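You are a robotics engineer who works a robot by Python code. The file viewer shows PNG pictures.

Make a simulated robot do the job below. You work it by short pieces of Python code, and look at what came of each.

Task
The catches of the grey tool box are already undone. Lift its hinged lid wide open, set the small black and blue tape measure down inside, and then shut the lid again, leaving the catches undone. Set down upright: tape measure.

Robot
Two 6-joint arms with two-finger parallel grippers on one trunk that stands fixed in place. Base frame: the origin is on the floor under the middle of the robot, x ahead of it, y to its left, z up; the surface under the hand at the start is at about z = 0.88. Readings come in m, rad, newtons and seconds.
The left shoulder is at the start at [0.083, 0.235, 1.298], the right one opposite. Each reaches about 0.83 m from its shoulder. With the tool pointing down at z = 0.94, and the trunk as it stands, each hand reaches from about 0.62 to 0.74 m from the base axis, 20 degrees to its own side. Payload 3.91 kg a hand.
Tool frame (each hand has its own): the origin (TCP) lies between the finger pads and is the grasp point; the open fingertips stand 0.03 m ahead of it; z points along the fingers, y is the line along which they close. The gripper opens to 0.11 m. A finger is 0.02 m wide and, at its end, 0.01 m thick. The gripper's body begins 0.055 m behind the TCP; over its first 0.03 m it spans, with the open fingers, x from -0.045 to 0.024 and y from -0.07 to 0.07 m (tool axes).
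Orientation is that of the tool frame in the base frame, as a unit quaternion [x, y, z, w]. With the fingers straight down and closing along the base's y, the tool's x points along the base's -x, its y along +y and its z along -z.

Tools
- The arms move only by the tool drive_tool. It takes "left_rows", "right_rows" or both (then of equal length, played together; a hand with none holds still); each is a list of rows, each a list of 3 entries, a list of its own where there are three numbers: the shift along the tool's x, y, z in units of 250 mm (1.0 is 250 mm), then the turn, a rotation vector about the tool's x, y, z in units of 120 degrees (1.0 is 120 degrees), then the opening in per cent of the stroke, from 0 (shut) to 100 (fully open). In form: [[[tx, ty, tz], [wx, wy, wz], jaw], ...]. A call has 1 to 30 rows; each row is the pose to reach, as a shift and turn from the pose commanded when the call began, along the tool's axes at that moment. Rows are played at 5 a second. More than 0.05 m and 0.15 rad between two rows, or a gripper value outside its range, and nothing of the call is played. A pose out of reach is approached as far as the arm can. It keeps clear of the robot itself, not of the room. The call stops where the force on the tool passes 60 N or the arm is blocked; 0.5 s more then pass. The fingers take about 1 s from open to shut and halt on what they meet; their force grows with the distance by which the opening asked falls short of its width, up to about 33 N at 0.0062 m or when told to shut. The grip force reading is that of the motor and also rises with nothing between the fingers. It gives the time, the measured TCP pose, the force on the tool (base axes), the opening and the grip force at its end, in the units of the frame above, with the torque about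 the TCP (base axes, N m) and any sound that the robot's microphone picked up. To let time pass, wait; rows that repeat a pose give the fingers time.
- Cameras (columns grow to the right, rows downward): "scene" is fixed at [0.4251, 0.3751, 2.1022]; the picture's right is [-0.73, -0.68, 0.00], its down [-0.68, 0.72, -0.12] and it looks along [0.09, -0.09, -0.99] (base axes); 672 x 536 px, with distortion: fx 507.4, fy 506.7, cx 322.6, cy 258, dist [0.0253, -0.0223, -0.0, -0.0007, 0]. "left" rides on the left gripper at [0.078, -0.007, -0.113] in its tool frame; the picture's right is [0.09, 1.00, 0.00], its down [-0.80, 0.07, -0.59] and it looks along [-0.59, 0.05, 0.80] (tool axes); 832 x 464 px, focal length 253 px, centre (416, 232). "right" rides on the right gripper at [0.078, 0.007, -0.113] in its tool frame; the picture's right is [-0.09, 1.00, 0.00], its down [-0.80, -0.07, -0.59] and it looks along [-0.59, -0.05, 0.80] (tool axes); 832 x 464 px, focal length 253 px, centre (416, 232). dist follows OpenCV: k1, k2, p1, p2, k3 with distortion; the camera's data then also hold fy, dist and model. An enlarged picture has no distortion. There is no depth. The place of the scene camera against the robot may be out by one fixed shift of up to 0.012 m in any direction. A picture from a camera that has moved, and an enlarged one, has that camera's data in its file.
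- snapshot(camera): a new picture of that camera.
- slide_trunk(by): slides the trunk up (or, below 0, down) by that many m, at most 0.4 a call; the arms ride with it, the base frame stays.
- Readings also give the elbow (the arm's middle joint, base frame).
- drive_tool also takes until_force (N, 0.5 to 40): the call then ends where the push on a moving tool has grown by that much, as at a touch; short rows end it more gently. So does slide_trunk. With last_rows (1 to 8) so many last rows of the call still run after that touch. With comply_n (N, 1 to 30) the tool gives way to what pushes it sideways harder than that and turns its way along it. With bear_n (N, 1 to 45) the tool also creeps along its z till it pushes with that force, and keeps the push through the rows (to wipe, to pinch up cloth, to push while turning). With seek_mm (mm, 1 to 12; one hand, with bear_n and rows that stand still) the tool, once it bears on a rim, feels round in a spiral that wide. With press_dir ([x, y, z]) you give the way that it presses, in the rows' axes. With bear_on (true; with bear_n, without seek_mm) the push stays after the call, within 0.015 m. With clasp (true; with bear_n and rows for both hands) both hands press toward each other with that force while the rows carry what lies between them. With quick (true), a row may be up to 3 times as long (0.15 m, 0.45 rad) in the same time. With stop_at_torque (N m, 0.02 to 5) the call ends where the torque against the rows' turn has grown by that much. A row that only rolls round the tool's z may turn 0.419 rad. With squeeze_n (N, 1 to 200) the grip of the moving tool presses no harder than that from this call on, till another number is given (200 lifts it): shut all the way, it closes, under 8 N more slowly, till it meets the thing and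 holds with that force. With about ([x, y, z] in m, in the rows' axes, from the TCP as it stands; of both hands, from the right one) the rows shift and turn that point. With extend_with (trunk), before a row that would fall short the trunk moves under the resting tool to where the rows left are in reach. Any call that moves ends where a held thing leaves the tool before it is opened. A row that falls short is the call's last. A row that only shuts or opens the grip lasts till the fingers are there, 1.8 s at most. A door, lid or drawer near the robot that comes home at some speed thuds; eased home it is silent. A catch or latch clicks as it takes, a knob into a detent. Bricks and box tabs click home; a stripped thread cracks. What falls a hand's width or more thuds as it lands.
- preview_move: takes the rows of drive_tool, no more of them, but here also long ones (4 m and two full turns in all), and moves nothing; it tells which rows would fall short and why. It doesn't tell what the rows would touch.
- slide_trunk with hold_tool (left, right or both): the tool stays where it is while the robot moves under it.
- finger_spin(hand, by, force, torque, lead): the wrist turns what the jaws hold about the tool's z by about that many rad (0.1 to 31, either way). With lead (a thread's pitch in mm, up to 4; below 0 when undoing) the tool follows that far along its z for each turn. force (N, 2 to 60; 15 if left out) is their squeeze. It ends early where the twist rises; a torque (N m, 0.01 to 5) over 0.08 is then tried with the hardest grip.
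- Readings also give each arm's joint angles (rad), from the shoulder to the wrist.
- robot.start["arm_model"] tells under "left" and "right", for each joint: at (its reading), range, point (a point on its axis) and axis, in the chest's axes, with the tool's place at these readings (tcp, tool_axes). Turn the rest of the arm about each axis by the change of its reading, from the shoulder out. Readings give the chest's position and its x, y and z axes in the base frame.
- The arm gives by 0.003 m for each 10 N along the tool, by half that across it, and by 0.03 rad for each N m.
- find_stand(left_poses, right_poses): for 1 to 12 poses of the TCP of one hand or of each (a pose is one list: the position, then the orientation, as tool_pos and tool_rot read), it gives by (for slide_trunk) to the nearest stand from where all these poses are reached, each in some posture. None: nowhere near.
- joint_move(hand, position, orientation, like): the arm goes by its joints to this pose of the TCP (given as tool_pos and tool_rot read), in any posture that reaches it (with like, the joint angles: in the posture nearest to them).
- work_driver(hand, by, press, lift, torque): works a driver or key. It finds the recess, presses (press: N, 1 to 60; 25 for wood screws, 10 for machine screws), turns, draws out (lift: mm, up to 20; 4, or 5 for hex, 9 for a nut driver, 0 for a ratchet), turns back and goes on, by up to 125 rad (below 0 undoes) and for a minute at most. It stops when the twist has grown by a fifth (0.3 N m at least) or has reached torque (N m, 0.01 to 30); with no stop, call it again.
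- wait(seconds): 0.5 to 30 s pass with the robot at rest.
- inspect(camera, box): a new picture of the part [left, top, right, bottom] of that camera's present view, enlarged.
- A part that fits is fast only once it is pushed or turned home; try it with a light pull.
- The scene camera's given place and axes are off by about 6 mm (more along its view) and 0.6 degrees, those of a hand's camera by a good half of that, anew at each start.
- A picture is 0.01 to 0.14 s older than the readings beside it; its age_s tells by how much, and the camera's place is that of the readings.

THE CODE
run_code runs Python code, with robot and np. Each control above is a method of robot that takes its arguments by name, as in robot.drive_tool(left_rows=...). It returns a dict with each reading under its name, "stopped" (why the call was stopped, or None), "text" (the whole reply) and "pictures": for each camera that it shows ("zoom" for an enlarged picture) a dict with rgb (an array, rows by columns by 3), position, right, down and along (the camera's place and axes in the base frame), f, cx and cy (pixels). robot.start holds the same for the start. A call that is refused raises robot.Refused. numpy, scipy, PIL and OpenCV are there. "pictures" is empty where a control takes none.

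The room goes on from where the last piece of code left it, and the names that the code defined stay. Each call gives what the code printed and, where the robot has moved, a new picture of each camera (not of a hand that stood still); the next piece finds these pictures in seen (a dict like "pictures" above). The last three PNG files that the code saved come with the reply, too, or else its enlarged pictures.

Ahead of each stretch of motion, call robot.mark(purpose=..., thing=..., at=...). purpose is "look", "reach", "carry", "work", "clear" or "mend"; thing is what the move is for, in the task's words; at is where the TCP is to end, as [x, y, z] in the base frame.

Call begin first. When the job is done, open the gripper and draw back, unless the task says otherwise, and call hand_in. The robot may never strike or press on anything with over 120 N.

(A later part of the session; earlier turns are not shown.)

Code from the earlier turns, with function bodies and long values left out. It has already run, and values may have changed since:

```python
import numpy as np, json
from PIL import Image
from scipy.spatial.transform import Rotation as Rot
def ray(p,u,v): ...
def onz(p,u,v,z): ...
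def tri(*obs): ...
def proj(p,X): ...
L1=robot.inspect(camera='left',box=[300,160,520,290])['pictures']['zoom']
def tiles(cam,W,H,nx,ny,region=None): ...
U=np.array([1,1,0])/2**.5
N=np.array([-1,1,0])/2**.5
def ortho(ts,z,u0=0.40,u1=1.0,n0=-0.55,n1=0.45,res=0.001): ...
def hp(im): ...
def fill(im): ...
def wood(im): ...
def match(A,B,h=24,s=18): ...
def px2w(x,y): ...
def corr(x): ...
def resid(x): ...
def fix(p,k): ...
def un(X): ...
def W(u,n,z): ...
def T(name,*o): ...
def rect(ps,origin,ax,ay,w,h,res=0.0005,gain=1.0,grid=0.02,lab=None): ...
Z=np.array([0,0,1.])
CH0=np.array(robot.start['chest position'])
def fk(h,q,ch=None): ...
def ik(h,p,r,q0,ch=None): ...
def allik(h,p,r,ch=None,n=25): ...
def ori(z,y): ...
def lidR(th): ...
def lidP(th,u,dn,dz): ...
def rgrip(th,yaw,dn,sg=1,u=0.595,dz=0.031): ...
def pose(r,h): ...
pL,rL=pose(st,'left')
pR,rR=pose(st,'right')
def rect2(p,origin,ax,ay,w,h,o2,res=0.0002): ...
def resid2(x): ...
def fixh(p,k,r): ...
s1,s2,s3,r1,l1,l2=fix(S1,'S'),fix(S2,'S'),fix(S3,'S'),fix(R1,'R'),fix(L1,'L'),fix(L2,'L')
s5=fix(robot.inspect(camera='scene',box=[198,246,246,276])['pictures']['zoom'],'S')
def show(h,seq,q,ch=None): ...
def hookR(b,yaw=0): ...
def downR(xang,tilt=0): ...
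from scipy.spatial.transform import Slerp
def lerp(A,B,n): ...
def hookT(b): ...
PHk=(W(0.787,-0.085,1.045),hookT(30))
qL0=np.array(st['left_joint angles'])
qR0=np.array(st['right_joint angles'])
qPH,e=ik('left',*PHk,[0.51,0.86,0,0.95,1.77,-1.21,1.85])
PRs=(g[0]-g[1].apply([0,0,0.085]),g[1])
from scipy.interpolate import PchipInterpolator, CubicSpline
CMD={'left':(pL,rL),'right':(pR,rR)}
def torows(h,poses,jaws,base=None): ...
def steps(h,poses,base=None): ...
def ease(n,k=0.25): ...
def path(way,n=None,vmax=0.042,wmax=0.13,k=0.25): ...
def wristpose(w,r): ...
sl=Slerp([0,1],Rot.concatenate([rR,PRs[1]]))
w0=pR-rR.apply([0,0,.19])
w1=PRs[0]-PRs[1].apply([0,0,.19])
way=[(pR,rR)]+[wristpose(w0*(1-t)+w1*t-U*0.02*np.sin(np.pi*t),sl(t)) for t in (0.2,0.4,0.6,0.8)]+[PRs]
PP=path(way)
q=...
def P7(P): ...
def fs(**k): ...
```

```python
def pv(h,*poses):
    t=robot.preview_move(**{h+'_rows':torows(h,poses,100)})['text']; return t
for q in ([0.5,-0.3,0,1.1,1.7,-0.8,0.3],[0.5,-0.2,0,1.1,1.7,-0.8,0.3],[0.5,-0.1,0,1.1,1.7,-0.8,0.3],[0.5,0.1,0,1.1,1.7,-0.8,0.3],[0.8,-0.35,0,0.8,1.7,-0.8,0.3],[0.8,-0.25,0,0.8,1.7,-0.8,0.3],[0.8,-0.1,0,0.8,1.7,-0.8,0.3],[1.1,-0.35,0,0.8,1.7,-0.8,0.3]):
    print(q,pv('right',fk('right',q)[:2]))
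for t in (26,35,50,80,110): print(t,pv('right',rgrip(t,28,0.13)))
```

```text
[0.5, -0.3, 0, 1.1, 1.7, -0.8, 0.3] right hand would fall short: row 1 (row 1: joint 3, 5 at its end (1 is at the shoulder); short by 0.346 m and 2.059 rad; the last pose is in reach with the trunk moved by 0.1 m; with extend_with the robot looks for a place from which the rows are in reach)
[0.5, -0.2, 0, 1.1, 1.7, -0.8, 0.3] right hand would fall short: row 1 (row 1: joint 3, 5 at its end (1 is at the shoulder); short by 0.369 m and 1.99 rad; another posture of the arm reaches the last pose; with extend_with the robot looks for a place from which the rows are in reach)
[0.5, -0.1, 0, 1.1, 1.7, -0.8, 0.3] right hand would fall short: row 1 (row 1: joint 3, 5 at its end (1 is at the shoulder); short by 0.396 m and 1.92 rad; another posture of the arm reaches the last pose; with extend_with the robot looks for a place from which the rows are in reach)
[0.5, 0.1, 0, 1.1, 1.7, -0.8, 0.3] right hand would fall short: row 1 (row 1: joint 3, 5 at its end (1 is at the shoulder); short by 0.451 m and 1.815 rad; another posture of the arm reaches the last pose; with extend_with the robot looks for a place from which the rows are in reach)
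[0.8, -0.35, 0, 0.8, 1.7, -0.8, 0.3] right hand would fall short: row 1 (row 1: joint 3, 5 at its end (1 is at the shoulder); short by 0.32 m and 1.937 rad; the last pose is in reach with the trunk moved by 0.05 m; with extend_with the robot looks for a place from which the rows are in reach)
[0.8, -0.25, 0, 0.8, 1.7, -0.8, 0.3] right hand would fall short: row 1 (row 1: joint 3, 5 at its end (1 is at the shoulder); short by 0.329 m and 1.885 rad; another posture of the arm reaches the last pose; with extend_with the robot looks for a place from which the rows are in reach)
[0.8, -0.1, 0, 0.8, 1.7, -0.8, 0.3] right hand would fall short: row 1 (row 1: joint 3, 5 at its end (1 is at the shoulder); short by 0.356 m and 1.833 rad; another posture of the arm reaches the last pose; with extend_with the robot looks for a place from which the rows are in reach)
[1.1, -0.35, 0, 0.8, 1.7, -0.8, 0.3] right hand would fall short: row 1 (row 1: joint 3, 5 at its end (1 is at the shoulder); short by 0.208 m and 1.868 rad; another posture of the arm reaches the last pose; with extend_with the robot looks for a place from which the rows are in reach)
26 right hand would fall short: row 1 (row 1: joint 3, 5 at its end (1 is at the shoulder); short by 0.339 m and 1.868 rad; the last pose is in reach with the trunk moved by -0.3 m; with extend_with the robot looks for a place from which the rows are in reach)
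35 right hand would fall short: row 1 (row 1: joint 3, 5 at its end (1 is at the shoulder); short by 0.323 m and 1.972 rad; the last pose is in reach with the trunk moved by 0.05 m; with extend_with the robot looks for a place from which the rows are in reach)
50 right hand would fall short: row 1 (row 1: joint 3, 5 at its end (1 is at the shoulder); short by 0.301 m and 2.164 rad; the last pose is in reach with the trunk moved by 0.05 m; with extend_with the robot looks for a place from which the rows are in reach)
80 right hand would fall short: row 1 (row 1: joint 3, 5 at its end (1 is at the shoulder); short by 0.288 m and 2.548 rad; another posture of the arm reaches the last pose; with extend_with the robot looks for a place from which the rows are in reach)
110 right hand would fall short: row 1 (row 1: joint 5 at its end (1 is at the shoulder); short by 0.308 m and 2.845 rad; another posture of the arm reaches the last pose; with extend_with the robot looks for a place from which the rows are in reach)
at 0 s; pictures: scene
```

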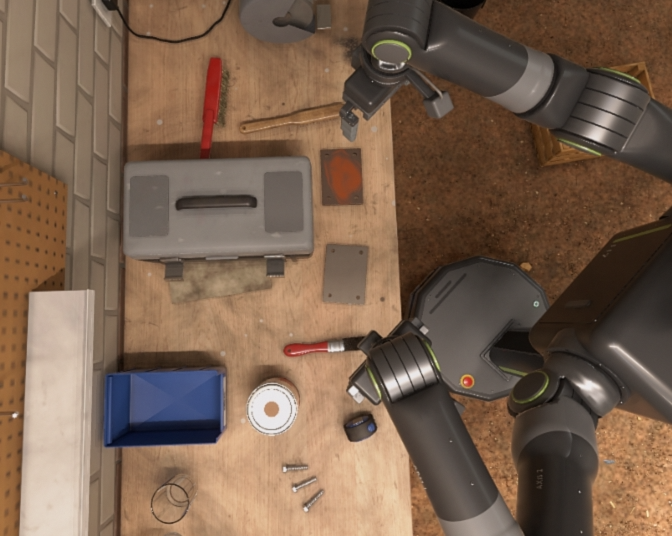

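```python
def okp(h,P):
    t=pv(h,P); return ('another posture' in t) or ('fall short' not in t)
for q1 in (0.45,0.6,0.75,0.9,1.05):
    print(q1,[(q2,int(okp('right',fk('right',[q1,q2,0,0.8,1.7,-0.8,0.3])[:2]))) for q2 in (-0.38,-0.35,-0.32,-0.29,-0.26,-0.23)])
for dzt in (0,0.03,0.05):
  ch=CH0+[0,0,dzt]
  for dn,yaw in ((0.09,20),(0.09,28),(0.11,25),(0.11,32),(0.13,35)):
    q=[0.75,-0.3,0,0.81,1.64,-0.83,0.2]; s=''
    for th in (30,40,70,110):
        q,e=ik('right',*rgrip(th,yaw,dn,u=0.588),q,ch); s+=' | %.3f q1 %.2f q2 %.2f q4 %.2f'%(e,q[0],q[1],q[3])
    print(dzt,dn,yaw,s)
```

```text
0.45 [(-0.38, 0), (-0.35, 0), (-0.32, 0), (-0.29, 0), (-0.26, 0), (-0.23, 1)]
0.6 [(-0.38, 0), (-0.35, 0), (-0.32, 0), (-0.29, 0), (-0.26, 1), (-0.23, 1)]
0.75 [(-0.38, 0), (-0.35, 0), (-0.32, 1), (-0.29, 1), (-0.26, 1), (-0.23, 1)]
0.9 [(-0.38, 0), (-0.35, 1), (-0.32, 1), (-0.29, 1), (-0.26, 1), (-0.23, 1)]
1.05 [(-0.38, 0), (-0.35, 1), (-0.32, 1), (-0.29, 1), (-0.26, 1), (-0.23, 1)]
0 0.09 20  | 0.000 q1 0.70 q2 -0.35 q4 0.88 | 0.000 q1 0.72 q2 -0.33 q4 0.87 | 0.000 q1 0.75 q2 -0.29 q4 0.80 | 0.000 q1 0.81 q2 -0.25 q4 0.64
0 0.09 28  | 0.000 q1 0.80 q2 -0.30 q4 0.69 | 0.000 q1 0.81 q2 -0.29 q4 0.66 | 0.000 q1 0.86 q2 -0.26 q4 0.55 | 0.000 q1 0.93 q2 -0.25 q4 0.35
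0 0.11 25  | 0.000 q1 0.72 q2 -0.35 q4 0.86 | 0.000 q1 0.74 q2 -0.34 q4 0.84 | 0.000 q1 0.78 q2 -0.29 q4 0.77 | 0.000 q1 0.85 q2 -0.25 q4 0.59
0 0.11 32  | 0.000 q1 0.82 q2 -0.31 q4 0.68 | 0.000 q1 0.83 q2 -0.30 q4 0.65 | 0.000 q1 0.88 q2 -0.27 q4 0.54 | 0.004 q1 0.92 q2 -0.25 q4 0.41
0 0.13 35  | 0.000 q1 0.82 q2 -0.33 q4 0.68 | 0.000 q1 0.84 q2 -0.32 q4 0.66 | 0.000 q1 0.89 q2 -0.28 q4 0.56 | 0.008 q1 0.91 q2 -0.25 q4 0.47
0.03 0.09 20  | 0.000 q1 0.72 q2 -0.33 q4 0.76 | 0.000 q1 0.73 q2 -0.32 q4 0.74 | 0.000 q1 0.78 q2 -0.28 q4 0.65 | 0.000 q1 0.88 q2 -0.24 q4 0.40
0.03 0.09 28  | 0.000 q1 0.85 q2 -0.28 q4 0.50 | 0.000 q1 0.87 q2 -0.27 q4 0.46 | 0.000 q1 1.02 q2 -0.25 q4 0.12 | 0.010 q1 0.95 q2 -0.25 q4 0.22
0.03 0.11 25  | 0.000 q1 0.74 q2 -0.34 q4 0.72 | 0.000 q1 0.76 q2 -0.32 q4 0.71 | 0.000 q1 0.81 q2 -0.28 q4 0.62 | 0.000 q1 0.94 q2 -0.23 q4 0.32
0.03 0.11 32  | 0.000 q1 0.87 q2 -0.30 q4 0.48 | 0.000 q1 0.89 q2 -0.29 q4 0.44 | 0.001 q1 1.04 q2 -0.26 q4 0.12 | 0.014 q1 0.92 q2 -0.24 q4 0.31
0.03 0.13 35  | 0.000 q1 0.87 q2 -0.32 q4 0.50 | 0.000 q1 0.89 q2 -0.30 q4 0.47 | 0.000 q1 0.99 q2 -0.27 q4 0.25 | 0.016 q1 0.91 q2 -0.24 q4 0.38
0.05 0.09 20  | 0.000 q1 0.75 q2 -0.32 q4 0.65 | 0.000 q1 0.76 q2 -0.31 q4 0.63 | 0.000 q1 0.82 q2 -0.27 q4 0.51 | 0.003 q1 0.99 q2 -0.23 q4 0.12
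0.05 0.09 28  | 0.000 q1 0.94 q2 -0.27 q4 0.26 | 0.001 q1 1.01 q2 -0.26 q4 0.12 | 0.008 q1 1.00 q2 -0.25 q4 0.12 | 0.018 q1 0.94 q2 -0.25 q4 0.19
0.05 0.11 25  | 0.000 q1 0.77 q2 -0.33 q4 0.61 | 0.000 q1 0.79 q2 -0.31 q4 0.59 | 0.000 q1 0.85 q2 -0.27 q4 0.47 | 0.006 q1 1.00 q2 -0.23 q4 0.14
0.05 0.11 32  | 0.000 q1 0.99 q2 -0.28 q4 0.19 | 0.001 q1 1.02 q2 -0.28 q4 0.12 | 0.008 q1 1.01 q2 -0.26 q4 0.12 | 0.021 q1 0.92 q2 -0.24 q4 0.27
0.05 0.13 35  | 0.000 q1 0.96 q2 -0.30 q4 0.26 | 0.000 q1 1.03 q2 -0.29 q4 0.12 | 0.006 q1 1.03 q2 -0.27 q4 0.12 | 0.023 q1 0.91 q2 -0.24 q4 0.33
at 0 s; pictures: scene
```

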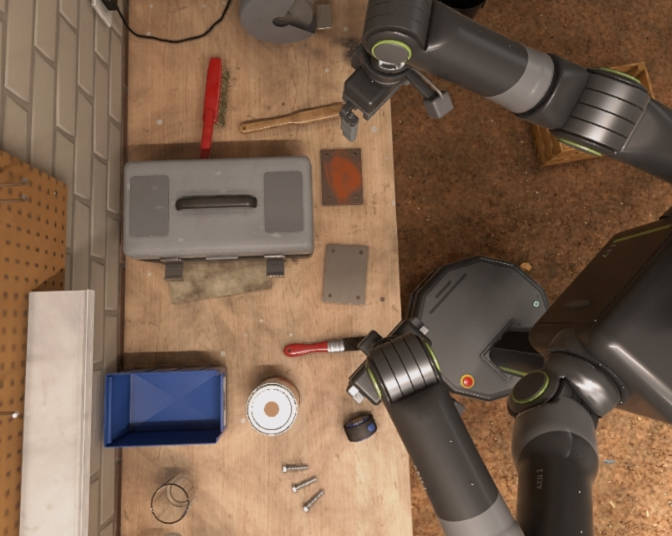

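```python
HP=np.array([[sx*0.01,sy*y,z] for sx in(1,-1) for sy in(1,-1) for y,z in((0.055,0.03),(0.065,0.03),(0.075,-0.02))]+[[x,sy*0.075,z] for x in(-0.045,0.024) for sy in(1,-1) for z in(-0.055,-0.12)]+[[0.1,0,-0.113]])
def boxd(P,lo=(0.589,-0.392,0.87),hi=(0.985,-0.188,1.058)):
    X=np.array([un(x) for x in P[0]+P[1].apply(HP)]); return np.linalg.norm(np.maximum(0,np.maximum(np.array(lo)-X,X-np.array(hi))),axis=1).min()
for du,dn,yaw,th in ((0.07,0.08,30,38),(0.09,0.06,30,38),(0.09,0.08,35,38),(0.08,0.07,32,42),(0.10,0.07,35,42)):
    P=rgrip(th,yaw,dn,u=0.588-du); q,e=ik('right',*P,[0.56,-0.33,0,1.1,1.51,-0.95,0.3])
    print(du,dn,yaw,th,q.round(2),un(P[0]),'clear %.3f'%min(boxd(fk('right',qR0*(1-t)+q*t)[:2]) for t in np.linspace(0,1,30)),okp('right',P))
print([(t,okp('right',rgrip(t,28,0.10,u=0.588))) for t in (30,34,38,45,60,80,100,110,120)])
print('left',okp('left',PHk))
```

```text
0.07 0.08 30 38 [ 0.56 -0.26  0.    1.06  1.74 -0.97  0.42] [ 0.518  -0.347   1.0687] clear 0.006 True
0.09 0.06 30 38 [ 0.53 -0.22  0.    1.08  1.76 -1.    0.42] [ 0.498  -0.3628  1.0564] clear 0.015 True
0.09 0.08 35 38 [ 0.55 -0.24  0.    1.06  1.8  -1.07  0.39] [ 0.498  -0.347   1.0687] clear 0.021 True
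0.08 0.07 32 42 [ 0.57 -0.23  0.    1.02  1.84 -1.01  0.41] [ 0.508  -0.3597  1.0649] clear 0.014 True
0.1 0.07 35 42 [ 0.53 -0.21  0.    1.06  1.87 -1.08  0.42] [ 0.488  -0.3597  1.0649] clear 0.026 True
[(30, True), (34, True), (38, True), (45, True), (60, True), (80, True), (100, True), (110, True), (120, True)]
left True
at 0 s; pictures: scene
```

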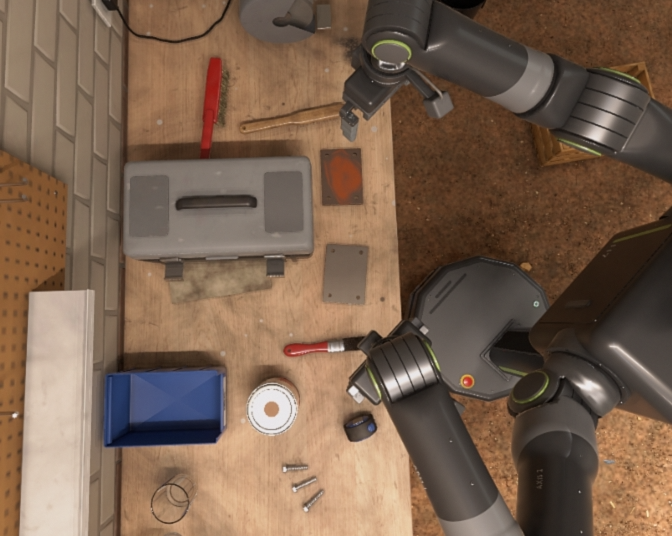

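```python
g=rgrip(40,30,0.10,u=0.588); PRs=(g[0]-0.115*U-0.075*N-0.005*Z,g[1])
qPR,e=ik('right',*PRs,[0.56,-0.33,0,1.1,1.51,-0.95,0.3])
cl=min(boxd(fk('right',qR0*(1-t)+qPR*t)[:2]) for t in np.linspace(0,1,30))
print(qPR.round(2),e,un(PRs[0]),'clear',cl,'wrist',un(fk('right',qPR)[2][5]),'cam',un(PRs[0]+PRs[1].apply([.078,0,-.113])))
def rep(r):
    print('t',r['time_s'],'stopped',r['stopped'])
    for h in('left','right'):
        if h+'_tool_pos' in r:
            p,q=pose(r,h); print(h,un(p),'err',(un(p)-un(CMD[h][0]))*1000,'%.3f'%(q*CMD[h][1].inv()).magnitude(),'F(u,n,z)',un(r[h+'_ft_force']).round(1),'T',un(r[h+'_wrist_torque']).round(2),'gap',r[h+'_finger_gap'],r[h+'_gripper_force'],np.round(r[h+'_joint angles'],2))
    print('chest',r.get('chest position'),[l for l in r['text'].split('\n') if any(w in l.lower() for w in('sound','heard','short','thud','click','mean','touch'))])
if cl>0.03 and e<1e-3:
    robot.mark(purpose='reach',thing='lid of the grey tool box',at=list(map(float,PRs[0])))
    r=robot.joint_move(hand='right',position=list(map(float,PRs[0])),orientation=list(map(float,PRs[1].as_quat())),like=list(map(float,qPR))); CMD['right']=PRs; rep(r)
    robot.mark(purpose='reach',thing='lid of the grey tool box',at=list(map(float,PHk[0])))
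    r=robot.joint_move(hand='left',position=list(map(float,PHk[0])),orientation=list(map(float,PHk[1].as_quat())),like=list(map(float,qPH))); CMD['left']=PHk; rep(r); print(r['text'])
```

```text
[ 0.54 -0.12  0.    1.15  1.82 -1.02  0.54] 2.2893787819526738e-12 [ 0.473  -0.4093  1.078 ] clear 0.03229959396565507 wrist [ 0.3084 -0.4821  1.017 ] cam [ 0.3361 -0.4009  1.0851]
Traceback (most recent call last):
  File "code21", line 14, in <module>
    r=robot.joint_move(hand='right',position=list(map(float,PRs[0])),orientation=list(map(float,PRs[1].as_quat())),like=list(map(float,qPR))); CMD['right']=PRs; rep(r)
Refused: it found no way there; nothing moved
at 0 s; pictures: scene
```

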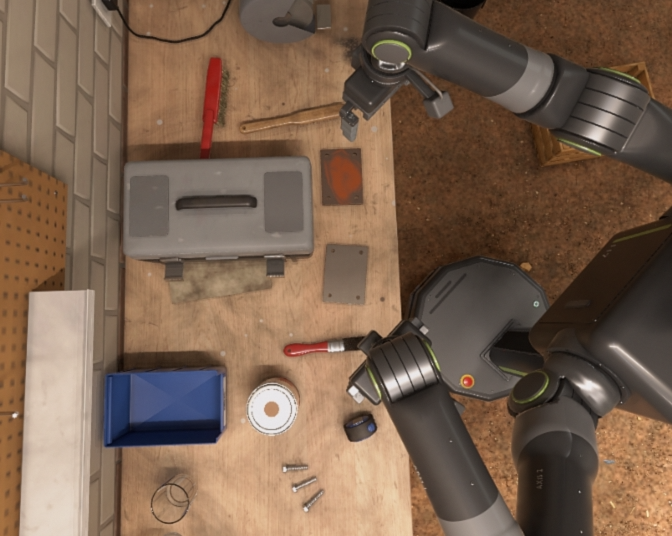

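```python
def jm(h,P,like=None):
    k=dict(hand=h,position=list(map(float,P[0])),orientation=list(map(float,P[1].as_quat())))
    if like is not None: k['like']=list(map(float,like))
    try:
        r=robot.joint_move(**k); CMD[h]=P; rep(r); return r
    except robot.Refused as ex:
        print('refused',ex); return None
r=None
for d in ((-0.02,0,0.04),(-0.04,0,0.09)):
    P=(PRs[0]+W(*d),PRs[1]); q,e=ik('right',*P,qPR); print(d,q.round(2),e)
    robot.mark(purpose='reach',thing='lid of the grey tool box',at=list(map(float,P[0])))
    r=jm('right',P,q)
    if r: break
```

```text
(-0.02, 0, 0.04) [ 0.5  -0.11  0.    1.35  1.72 -1.    0.74] 1.2591539945460396e-09
refused it found no way there; nothing moved
(-0.04, 0, 0.09) [ 0.5  -0.09  0.    1.54  1.62 -0.99  0.96] 1.466363957224069e-11
refused it found no way there; nothing moved
at 0 s; pictures: scene
```

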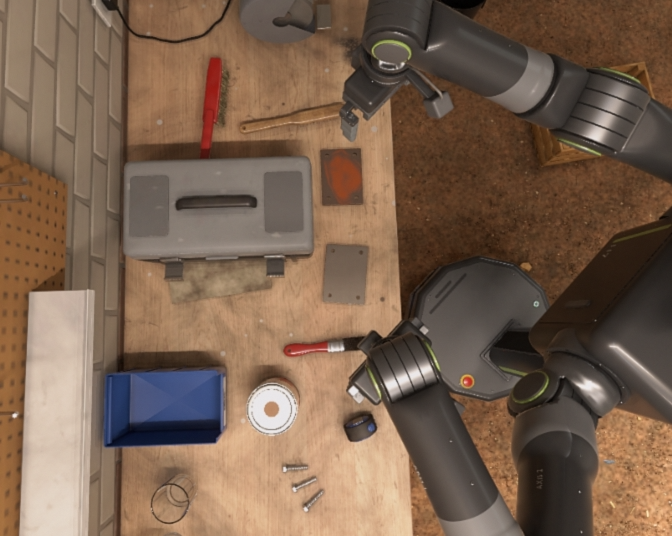

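```python
def jpath(h,qa,qb,n,f4=None,push=None):
    out=[]
    for t in ease(n):
        q=qa*(1-t)+qb*t
        if f4: q[3]=qa[3]+(qb[3]-qa[3])*f4(t)
        p,r_,pts=fk(h,q); off=(CMD[h][0]-fk(h,qa)[0])*(1-t)
        if push: d=pts[5]-pts[1]; p=p+d/np.linalg.norm(d)*push(t)
        out.append((p+off,r_))
    return out
def pvt(h,PP): return robot.preview_move(**{h+'_rows':torows(h,PP,100)})['text'][:260]
PP=jpath('right',qR0,qPR,22); print(steps('right',PP),pvt('right',PP))
for a_ in (0.002,0.005,0.012):
  for t0 in (0.15,0.3):
    PP=jpath('right',qR0,qPR,22,f4=lambda t:np.clip((t-t0*0.7)/(1-t0*0.7),0,1)*0.92+0.08*min(1,t/t0),push=lambda t:a_*np.sin(np.pi*min(1,t/t0)))
    print(a_,t0,steps('right',PP),pvt('right',PP))
```

```text
(np.float64(0.03080275312777702), 0.1350534716545241) every row is in reach
0.002 0.15 (np.float64(0.02947400289478047), 0.1347932778099606) every row is in reach
0.002 0.3 (np.float64(0.04234018632679355), 0.13409626955892462) right hand would fall short: row 5, 6 (row 5: joint 3 at its end (1 is at the shoulder); short by 0.013 m and 0.035 rad; another posture of the arm reaches the last pose; with extend_with the robot looks for a place from which the rows are in reach)
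0.005 0.15 (np.float64(0.029331325955233835), 0.1347932778099606) right hand would fall short: row 3, 4 (row 3: joint 5 at its end (1 is at the shoulder); short by 0.01 m and 0.035 rad; another posture of the arm reaches the last pose; with extend_with the robot looks for a place from which the rows are in reach)
0.005 0.3 (np.float64(0.04254772064553978), 0.13409626955892462) right hand would fall short: row 4, 5, 6 (row 4: joint 5 at its end (1 is at the shoulder); short by 0.02 m and 0.052 rad; another posture of the arm reaches the last pose; with extend_with the robot looks for a place from which the rows are in reach)
0.012 0.15 (np.float64(0.029062732115221625), 0.1347932778099606) right hand would fall short: row 2, 3, 4, 5 (row 2: joint 5 at its end (1 is at the shoulder); short by 0.007 m and 0.017 rad; another posture of the arm reaches the last pose; with extend_with the robot looks for a place from which the rows are in reach)
0.012 0.3 (np.float64(0.04304472953508951), 0.13409626955892462) right hand would fall short: row 3, 4, 5, 6, 7 (row 3: joint 5 at its end (1 is at the shoulder); short by 0.011 m and 0.035 rad; another posture of the arm reaches the last pose; with extend_with the robot looks for a place from which the rows are in reach)
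at 0 s; pictures: scene
```

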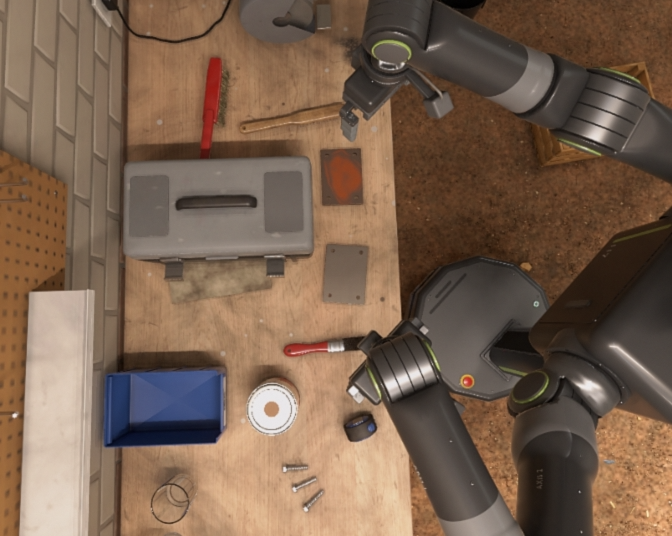

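```python
for n in (26,30):
    PL=jpath('left',qL0,qPH,n); print(steps('left',PL),pvt('left',PL))
PRr=jpath('right',qR0,qPR,26); print(pvt('right',PRr))
```

```text
(np.float64(0.034111570843998865), 0.1425298972589451) every row is in reach
(np.float64(0.02957386751680141), 0.12355296868856032) left hand would fall short: row 17, 18, 19, 20, 21, 22, 23, 24, 25, 26, 27, 28, 29, 30 (row 17: joint 4 at its end (1 is at the shoulder); short by 0.019 m and 0.105 rad; another posture of the arm reaches the last pose; with extend_with the robot looks for a 
every row is in reach
at 0 s; pictures: scene
```

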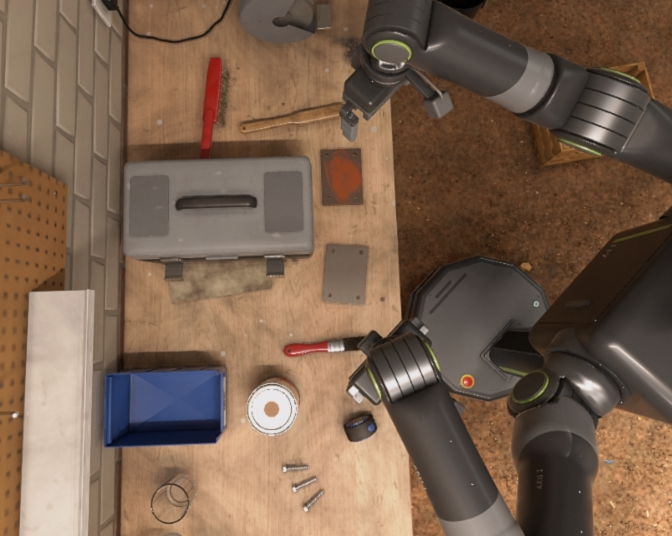

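```python
def drive(left=None,right=None,lj=100,rj=100,**k):
    a={}
    if left is not None: a['left_rows']=torows('left',left,lj)
    if right is not None: a['right_rows']=torows('right',right,rj)
    r=robot.drive_tool(**a,**k)
    for h,PP in(('left',left),('right',right)):
        if PP is not None: CMD[h]=PP[-1]
    rep(r)
    if r['stopped']:
        for h,PP in(('left',left),('right',right)):
            if PP is not None: CMD[h]=pose(r,h)
    return r
PP=jpath('right',qR0,qPR,22)
robot.mark(purpose='reach',thing='lid of the grey tool box',at=list(map(float,PRs[0])))
r=drive(right=PP[:12])
if r['right_joint angles'][3]>0.4 and not r['stopped']:
    r=drive(right=PP[12:])
    robot.mark(purpose='reach',thing='lid of the grey tool box',at=list(map(float,PHk[0])))
    r=jm('left',PHk,qPH) or r
print(r['text'])
```

```text
t 3.0 stopped None
left [0.4837 0.0165 1.3262] err [ 0.0707 -0.495   0.2   ] 0.002 F(u,n,z) [ 0.6  0.2 -0.1] T [-0.01 -0.03 -0.02] gap 0.11 0.1 [ 0.22  2.48  0.    2.14  2.47 -1.32  0.4 ]
right [ 0.5681 -0.3534  1.1773] err [-2.3871  0.1573 -1.0144] 0.004 F(u,n,z) [-0.8 -0.8  0.3] T [0.01 0.01 0.03] gap 0.1099 0.0 [ 1.22 -0.13  0.    0.71  1.22 -1.47  0.58]
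chest [0.0054, 0.0033, 1.2985] []
t 6.1 stopped None
left [0.4835 0.0165 1.3262] err [-0.0707 -0.495   0.2   ] 0.002 F(u,n,z) [-0.2  0.5  0.1] T [ 0.02 -0.02  0.  ] gap 0.11 0.1 [ 0.21  2.48  0.    2.14  2.48 -1.32  0.4 ]
right [ 0.4699 -0.4085  1.0769] err [-3.1275  0.8264 -1.1261] 0.005 F(u,n,z) [-0.2  0.4  0.1] T [-0.02 -0.01  0.  ] gap 0.1099 0.0 [ 0.52 -0.12  0.    1.18  1.81 -1.03  0.55]
chest [0.0047, 0.0022, 1.2993] []
t 10.4 stopped None
left [ 0.7872 -0.0864  1.0451] err [ 0.1513 -1.4084  0.1   ] 0.004 F(u,n,z) [-0.6  0.6 -0.2] T [0.03 0.   0.04] gap 0.11 0.1 [ 0.45  0.93  0.    1.04  1.8  -1.22  1.91]
right [ 0.47   -0.4081  1.0769] err [-2.9861  1.2506 -1.1261] 0.005 F(u,n,z) [-0.   0.6  0.7] T [-0.   -0.01 -0.01] gap 0.1099 0.1 [ 0.52 -0.13  0.    1.18  1.81 -1.03  0.56]
chest [0.0062, 0.003, 1.2991] []
time_s: 10.4
left_tool_pos: [0.6177, 0.4955, 1.0451]
left_tool_rot: [0.801, -0.332, 0.461, 0.19]
left_ft_force: [-0.8, 0.0, -0.2]
left_wrist_torque: [0.02, 0.02, 0.04]
left_finger_gap: 0.11
left_gripper_force: 0.1
left_joint angles: [0.454, 0.934, 0.0, 1.037, 1.801, -1.22, 1.908]
left_elbow: [0.2282, 0.5079, 1.1276]
right_tool_pos: [0.6209, 0.0438, 1.0769]
right_tool_rot: [0.277, 0.513, 0.805, -0.106]
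right_ft_force: [-0.4, 0.4, 0.7]
right_wrist_torque: [0.01, -0.01, -0.01]
right_finger_gap: 0.1099
right_gripper_force: 0.1
right_joint angles: [0.517, -0.126, 0.0, 1.183, 1.808, -1.026, 0.555]
right_elbow: [0.2661, -0.1775, 1.0052]
trunk travel left (down, up): [-0.793, 0.147]
chest position: [0.0062, 0.003, 1.2991]
chest axes: [[1.0, 0.0, -0.0041], [0.0, 1.0, -0.0022], [0.0041, 0.0022, 1.0]]
at 10 s; pictures: scene, right, left
```

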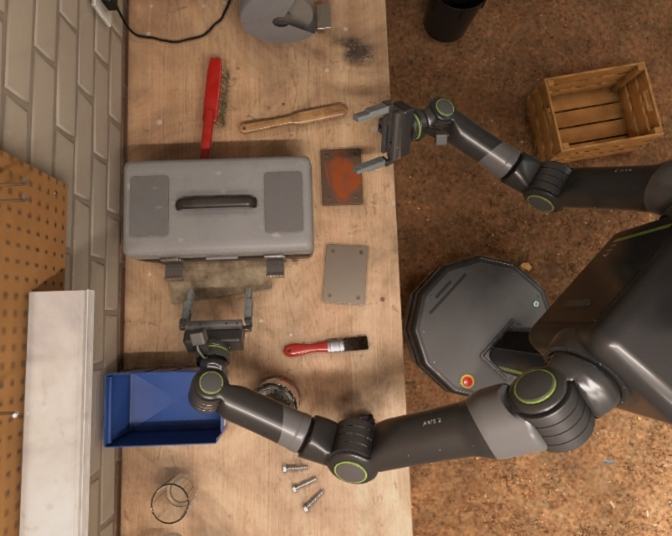

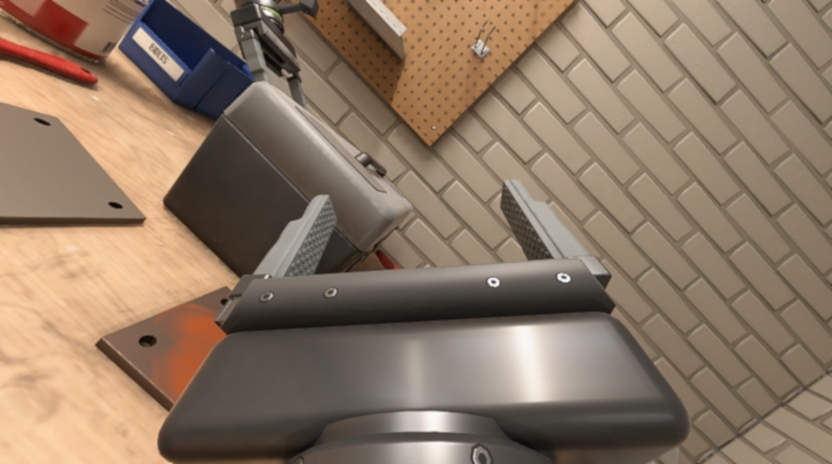

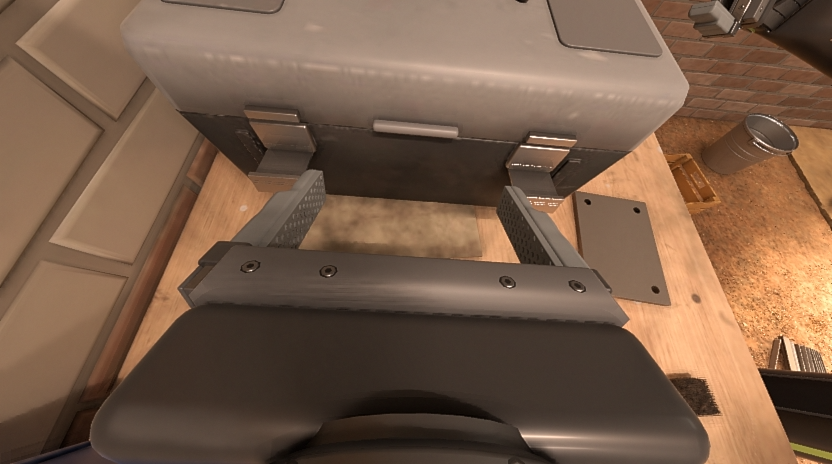

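```python
CMD['right']=pose(r,'right'); last=r
def zoom(cam,box,rd=None):
    p=robot.inspect(camera=cam,box=box)['pictures']['zoom']
    if cam=='scene': return fix(p,'S')
    return fixh(p,cam[0].upper(),pose(rd or last,cam)[1])
def gam(p,g=.6): return (255*(p['rgb']/255.)**g).astype(np.uint8)
lz=zoom('left',[355,100,480,165]); rz=zoom('right',[325,180,435,275]); rz2=zoom('right',[150,70,430,285]); lz2=zoom('left',[160,60,680,230])
Image.fromarray(np.vstack([gam(lz),gam(lz2)])).save('a.png'); Image.fromarray(np.vstack([gam(rz),gam(rz2)])).save('b.png')
Image.fromarray(rect([rz2],W(0.591,-0.44,1.10),N,-Z,0.28,0.24,res=0.0003,gain=1.8,grid=0.01)).save('c.png')
```

```text
at 10 s; pictures: a.png, b.png, c.png
```

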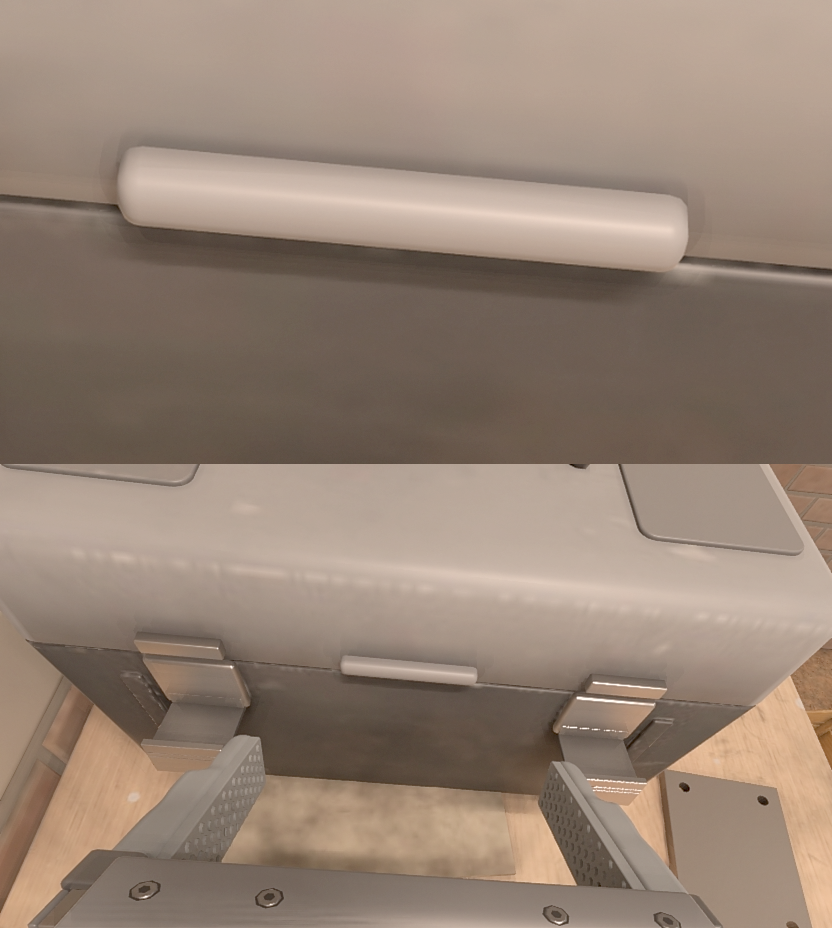

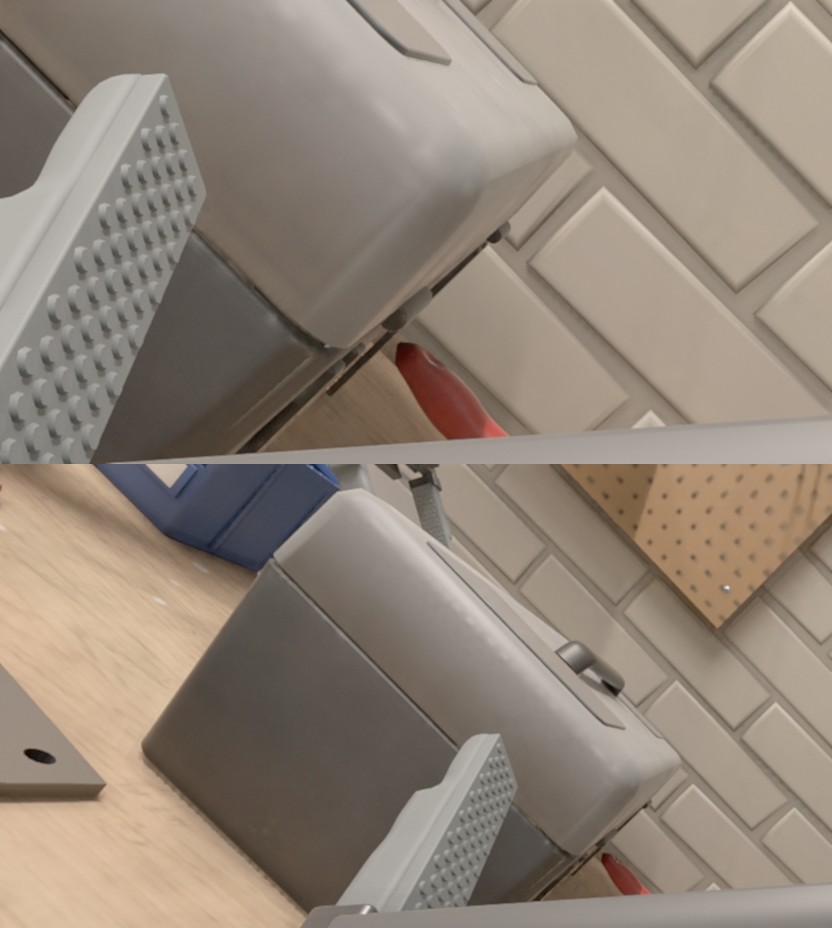

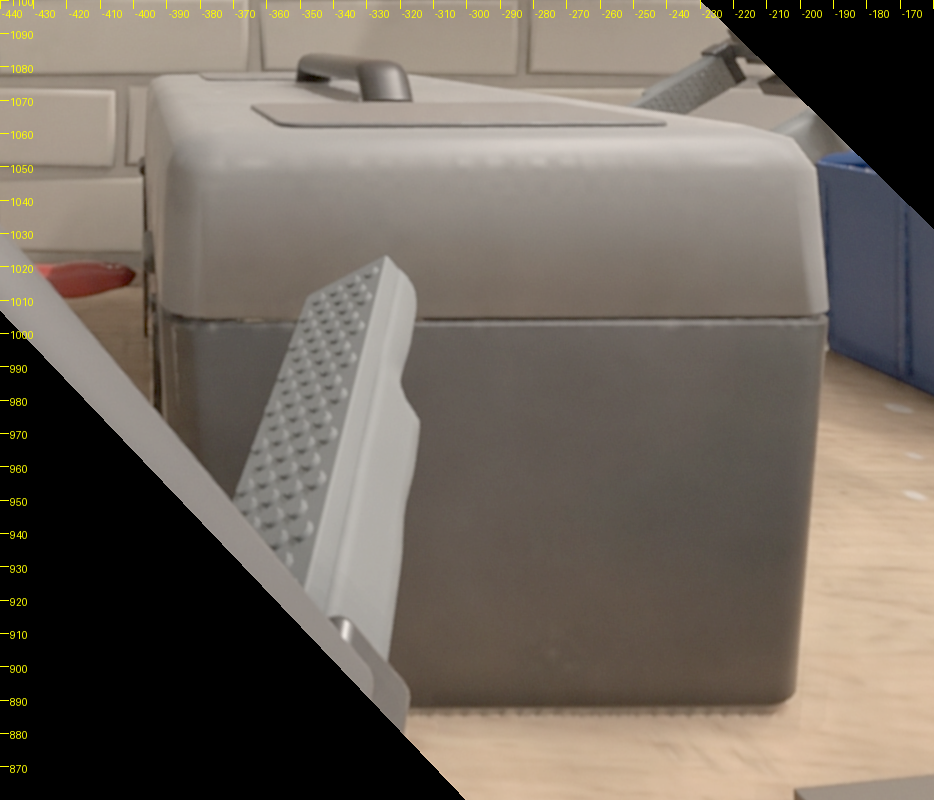

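```python
T('lip far end',(lz,118,183),(s5,104,228))
T('lip near end',(lz,688,229),(s5,561,213))
T('lip root far',(lz,138,147),(s5,112,203))
T('lip root near',(lz,674,195),(s5,552,190))
def hit(p,u_,v_,ax,val):
    o,d=ray(p,u_,v_); o=un(o); d=un(d); return o+d*(val-o[ax])/d[ax]
for z_ in (1.000,1.002,1.004,1.006):
    print(z_,'seam front L',hit(lz,60,201,2,z_),hit(lz,760,268,2,z_),'S',hit(s5,50,219,2,z_),hit(s5,620,201,2,z_),'L start',hit(fix(L1,'L'),330,243,2,z_))
    print('   hinge',hit(rz,392,323,2,z_),hit(rz,496,237,2,z_),'end seam',hit(rz,230,268,2,z_),hit(rz2,340,173,2,z_))
print('lip silhouettes: L bottom',[hit(lz,400,248,1,n_) for n_ in(-0.180,-0.183)],'S outer',[hit(s5,330,243,2,z_) for z_ in(1.006,1.01)])
T('patch fr',(s1,556,287),(lz2,808,555-464)); T('patch fl',(s1,448,291),(lz2,645,539-464)); T('patch2 fr',(s1,175,299),(lz2,192,486-464))
```

```text
lip far end [0.7098 0.4514 1.0145] [ 0.8211 -0.1827  1.0145] [0.0003 0.0003]
lip near end [0.6612 0.4022 1.0142] [ 0.752  -0.1832  1.0142] [0.0011 0.0011]
lip root far [0.7109 0.4475 1.0169] [ 0.8191 -0.1862  1.0169] [0.0001 0.0001]
lip root near [0.6649 0.4008 1.0156] [ 0.7535 -0.1867  1.0156] [0.0015 0.0015]
1.0 seam front L [ 0.8312 -0.1937  1.    ] [ 0.7398 -0.1928  1.    ] S [ 0.8325 -0.1863  1.    ] [ 0.7442 -0.1861  1.    ] L start [ 0.626  -0.1842  1.    ]
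   hinge [ 0.6651 -0.3938  1.    ] [ 0.9027 -0.3943  1.    ] end seam [ 0.6009 -0.3612  1.    ] [ 0.5958 -0.2365  1.    ]
1.002 seam front L [ 0.8308 -0.1917  1.002 ] [ 0.7404 -0.1908  1.002 ] S [ 0.832  -0.1861  1.002 ] [ 0.7438 -0.1859  1.002 ] L start [ 0.6251 -0.183   1.002 ]
   hinge [ 0.6577 -0.3939  1.002 ] [ 0.89   -0.3944  1.002 ] end seam [ 0.5949 -0.362   1.002 ] [ 0.59   -0.2401  1.002 ]
1.004 seam front L [ 0.8303 -0.1897  1.004 ] [ 0.7411 -0.1888  1.004 ] S [ 0.8315 -0.1858  1.004 ] [ 0.7435 -0.1856  1.004 ] L start [ 0.6242 -0.1819  1.004 ]
   hinge [ 0.6502 -0.3941  1.004 ] [ 0.8773 -0.3946  1.004 ] end seam [ 0.5889 -0.3629  1.004 ] [ 0.5841 -0.2437  1.004 ]
1.006 seam front L [ 0.8298 -0.1877  1.006 ] [ 0.7417 -0.1869  1.006 ] S [ 0.8311 -0.1855  1.006 ] [ 0.7432 -0.1853  1.006 ] L start [ 0.6232 -0.1807  1.006 ]
   hinge [ 0.6428 -0.3942  1.006 ] [ 0.8646 -0.3947  1.006 ] end seam [ 0.583  -0.3638  1.006 ] [ 0.5782 -0.2474  1.006 ]
lip silhouettes: L bottom [array([ 0.7875, -0.18  ,  1.011 ]), array([ 0.7874, -0.183 ,  1.008 ])] S outer [array([ 0.788 , -0.1803,  1.006 ]), array([ 0.7872, -0.1798,  1.01  ])]
patch fr [0.59   0.2707 1.0609] [ 0.6086 -0.2258  1.0609] [0.0009 0.0009]
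patch fl [0.6447 0.3267 1.0612] [ 0.6869 -0.2248  1.0612] [0. 0.]
patch2 fr [0.7855 0.4662 1.0622] [ 0.8851 -0.2257  1.0622] [0.0008 0.0008]
at 10 s; pictures: none, as the robot has not moved
```

```python
HN,HZ=-0.394,1.0045
CORN=np.array([0.0096,0,0.030])
def hookP(n_,z_,b=30,u_=0.7865):
    r_=hookT(b); return (W(u_,n_,z_)-r_.apply(CORN),r_)
tgt=hookP(-0.1825,1.002)
PP=path([CMD['left'],hookP(-0.158,1.006),tgt],n=9,k=0.4)
print(steps('left',PP),pvt('left',PP))
robot.mark(purpose='reach',thing='lid of the grey tool box',at=list(map(float,tgt[0])))
last=drive(left=PP,lj=[80,60,40,22,22,22,22,22,22])
lz=zoom('left',[355,140,480,230]); sz=zoom('scene',[195,245,250,290])
Image.fromarray(gam(lz)).save('a.png'); Image.fromarray(gam(sz)).save('b.png')
```

```text
(np.float64(0.014494785756907963), 0.0) every row is in reach
t 12.8 stopped None
left [ 0.7861 -0.1518  1.0092] err [-0.4094 -0.0966  0.5138] 0.006 F(u,n,z) [-0.2 -0.6  0.8] T [ 0.03 -0.01 -0.02] gap 0.0241 0.1 [ 0.57  0.77  0.    0.91  1.65 -1.19  1.87]
right [ 0.47   -0.4081  1.0768] err [ 0.   0.  -0.1] 0.000 F(u,n,z) [-0.8 -0.3  0.8] T [-0.03 -0.   -0.03] gap 0.1099 0.0 [ 0.52 -0.13  0.    1.18  1.81 -1.03  0.56]
chest [0.0065, 0.0027, 1.2991] []
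at 13 s; pictures: scene, left, a.png, b.png
```

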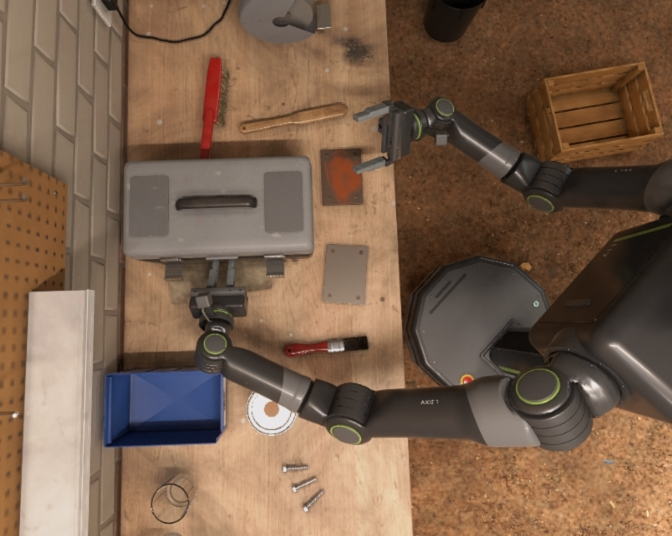

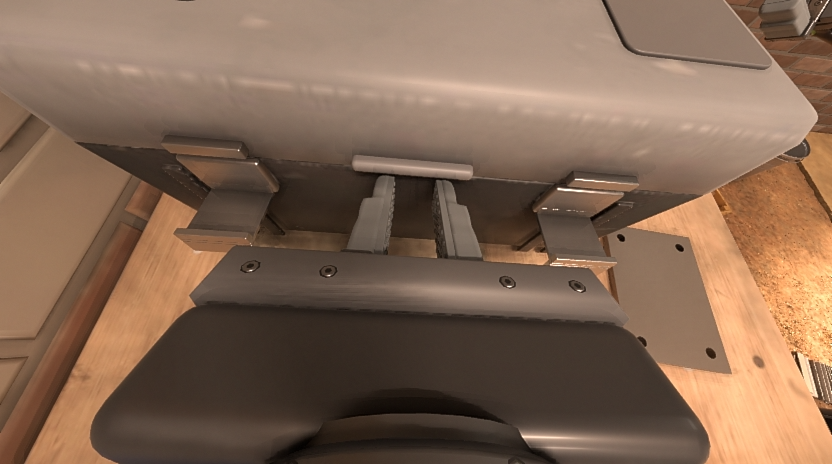

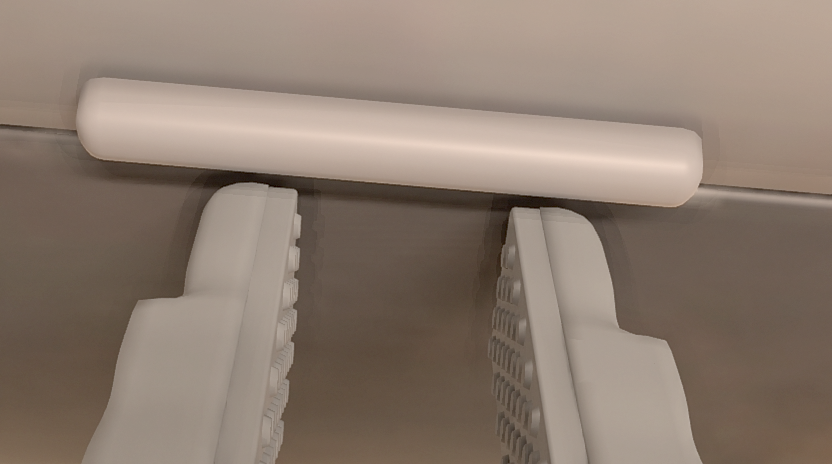

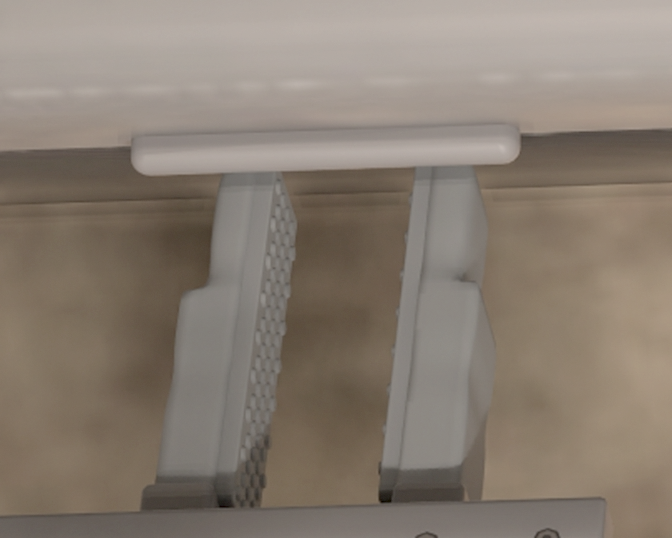

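```python
p_,r_=pose(last,'left')
for s in(1,-1): 
    X=p_+r_.apply([0.0096,s*0.012,0.03]); print('corner',un(X),proj(lz,X),proj(sz,X))
T('step far',(lz,137,301),(sz,182,293)); T('step far in',(lz,184,296),(sz,208,287));T('step near',(lz,666,341),(sz,476,283))
T('lip far end',(lz,77,115),(sz,131,157));T('lip near end',(lz,703,165),(sz,521,144))
T('root far',(lz,98,77),(sz,140,136));T('root near',(lz,686,127),(sz,512,123))
def line2(p,a,q,b):
    o1,d1=map(un,ray(p,*a)); o2,d2=map(un,ray(q,*b)); t=np.linalg.solve(np.c_[d1[1:],-d2[1:]],o2[1:]-o1[1:]); return o1+t[0]*d1
print('seam',line2(lz,(40,127),sz,(80,148)),line2(lz,(760,188),sz,(570,131)))
print('root',line2(lz,(400,101),sz,(330,129)),'outer',line2(lz,(400,184),sz,(330,170)))
```

```text
corner [ 0.774  -0.1826  1.0026] [502.1964 205.5135] [404.7406 156.506 ]
corner [ 0.798  -0.1826  1.0025] [296.4541 188.9905] [272.8171 160.7446]
step far [0.6851 0.4625 1.0174] [ 0.8115 -0.1574  1.0174] [0.0001 0.0001]
step far in [0.6826 0.4586 1.0173] [ 0.807  -0.1584  1.0173] [0.0002 0.0002]
step near [0.6483 0.4253 1.0167] [ 0.7591 -0.1577  1.0167] [0.0003 0.0003]
lip far end [0.7103 0.4516 1.0122] [ 0.8216 -0.1829  1.0122] [0.0001 0.0001]
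lip near end [0.6615 0.402  1.0112] [ 0.752  -0.1835  1.0112] [0.0007 0.0007]
root far [0.7113 0.4477 1.0145] [ 0.8195 -0.1864  1.0145] [0.0001 0.0001]
root near [0.6655 0.4005 1.0123] [ 0.7538 -0.1874  1.0123] [0.0011 0.0011]
seam [ 0.8272 -0.1857  1.0059] [ 0.744  -0.1859  1.0056]
root [ 0.787  -0.1864  1.0147] outer [ 0.7863 -0.1798  1.009 ]
at 13 s; pictures: none, as the robot has not moved
```

```python
RC=0.2088
def hookA(th,rc=None):
    rc=rc or RC; t=np.radians(th)
    return hookP(HN+rc*np.cos(t),HZ+rc*np.sin(t),30+0.33*max(th,0))
PP=[hookP(-0.1842,1.0027),hookP(-0.1852,1.004)]+[hookA(t) for t in (0.6,1.6,3.2,5.4,8,10.6,12.8,14.3,15)]
print(steps('left',PP),pvt('left',PP+[hookA(25),hookA(40)]))
robot.mark(purpose='work',thing='lid of the grey tool box',at=list(map(float,hookA(38)[0])))
last=drive(left=PP,lj=22)
lz=zoom('left',[355,140,480,230]); sz=zoom('scene',[195,235,250,280]); rz2=zoom('right',[150,50,450,285])
Image.fromarray(np.vstack([gam(lz),gam(rz2)])).save('a.png'); Image.fromarray(gam(sz)).save('b.png')
Image.fromarray(rect([rz2],W(0.587,-0.44,1.14),N,-Z,0.28,0.27,res=0.0003,gain=1.8,grid=0.01)).save('c.png')
```

```text
(np.float64(0.009943433151030636), 0.014974924982111415) every row is in reach
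t 15.3 stopped None
left [ 0.7868 -0.1626  1.0681] err [ 0.2977 -0.3382  0.2414] 0.006 F(u,n,z) [-0.6  0.7 -2.4] T [ 0.07 -0.03 -0.02] gap 0.0242 0.1 [ 0.63  0.82  0.    1.04  1.52 -1.28  2.09]
right [ 0.4701 -0.4083  1.0768] err [ 0.0707 -0.2121 -0.1   ] 0.000 F(u,n,z) [ 0.1  0.1 -1.1] T [-0.02  0.02 -0.02] gap 0.1099 0.1 [ 0.52 -0.13  0.    1.18  1.81 -1.03  0.56]
chest [0.0067, 0.0029, 1.2991] []
at 15 s; pictures: scene, left, a.png, b.png, c.png
```

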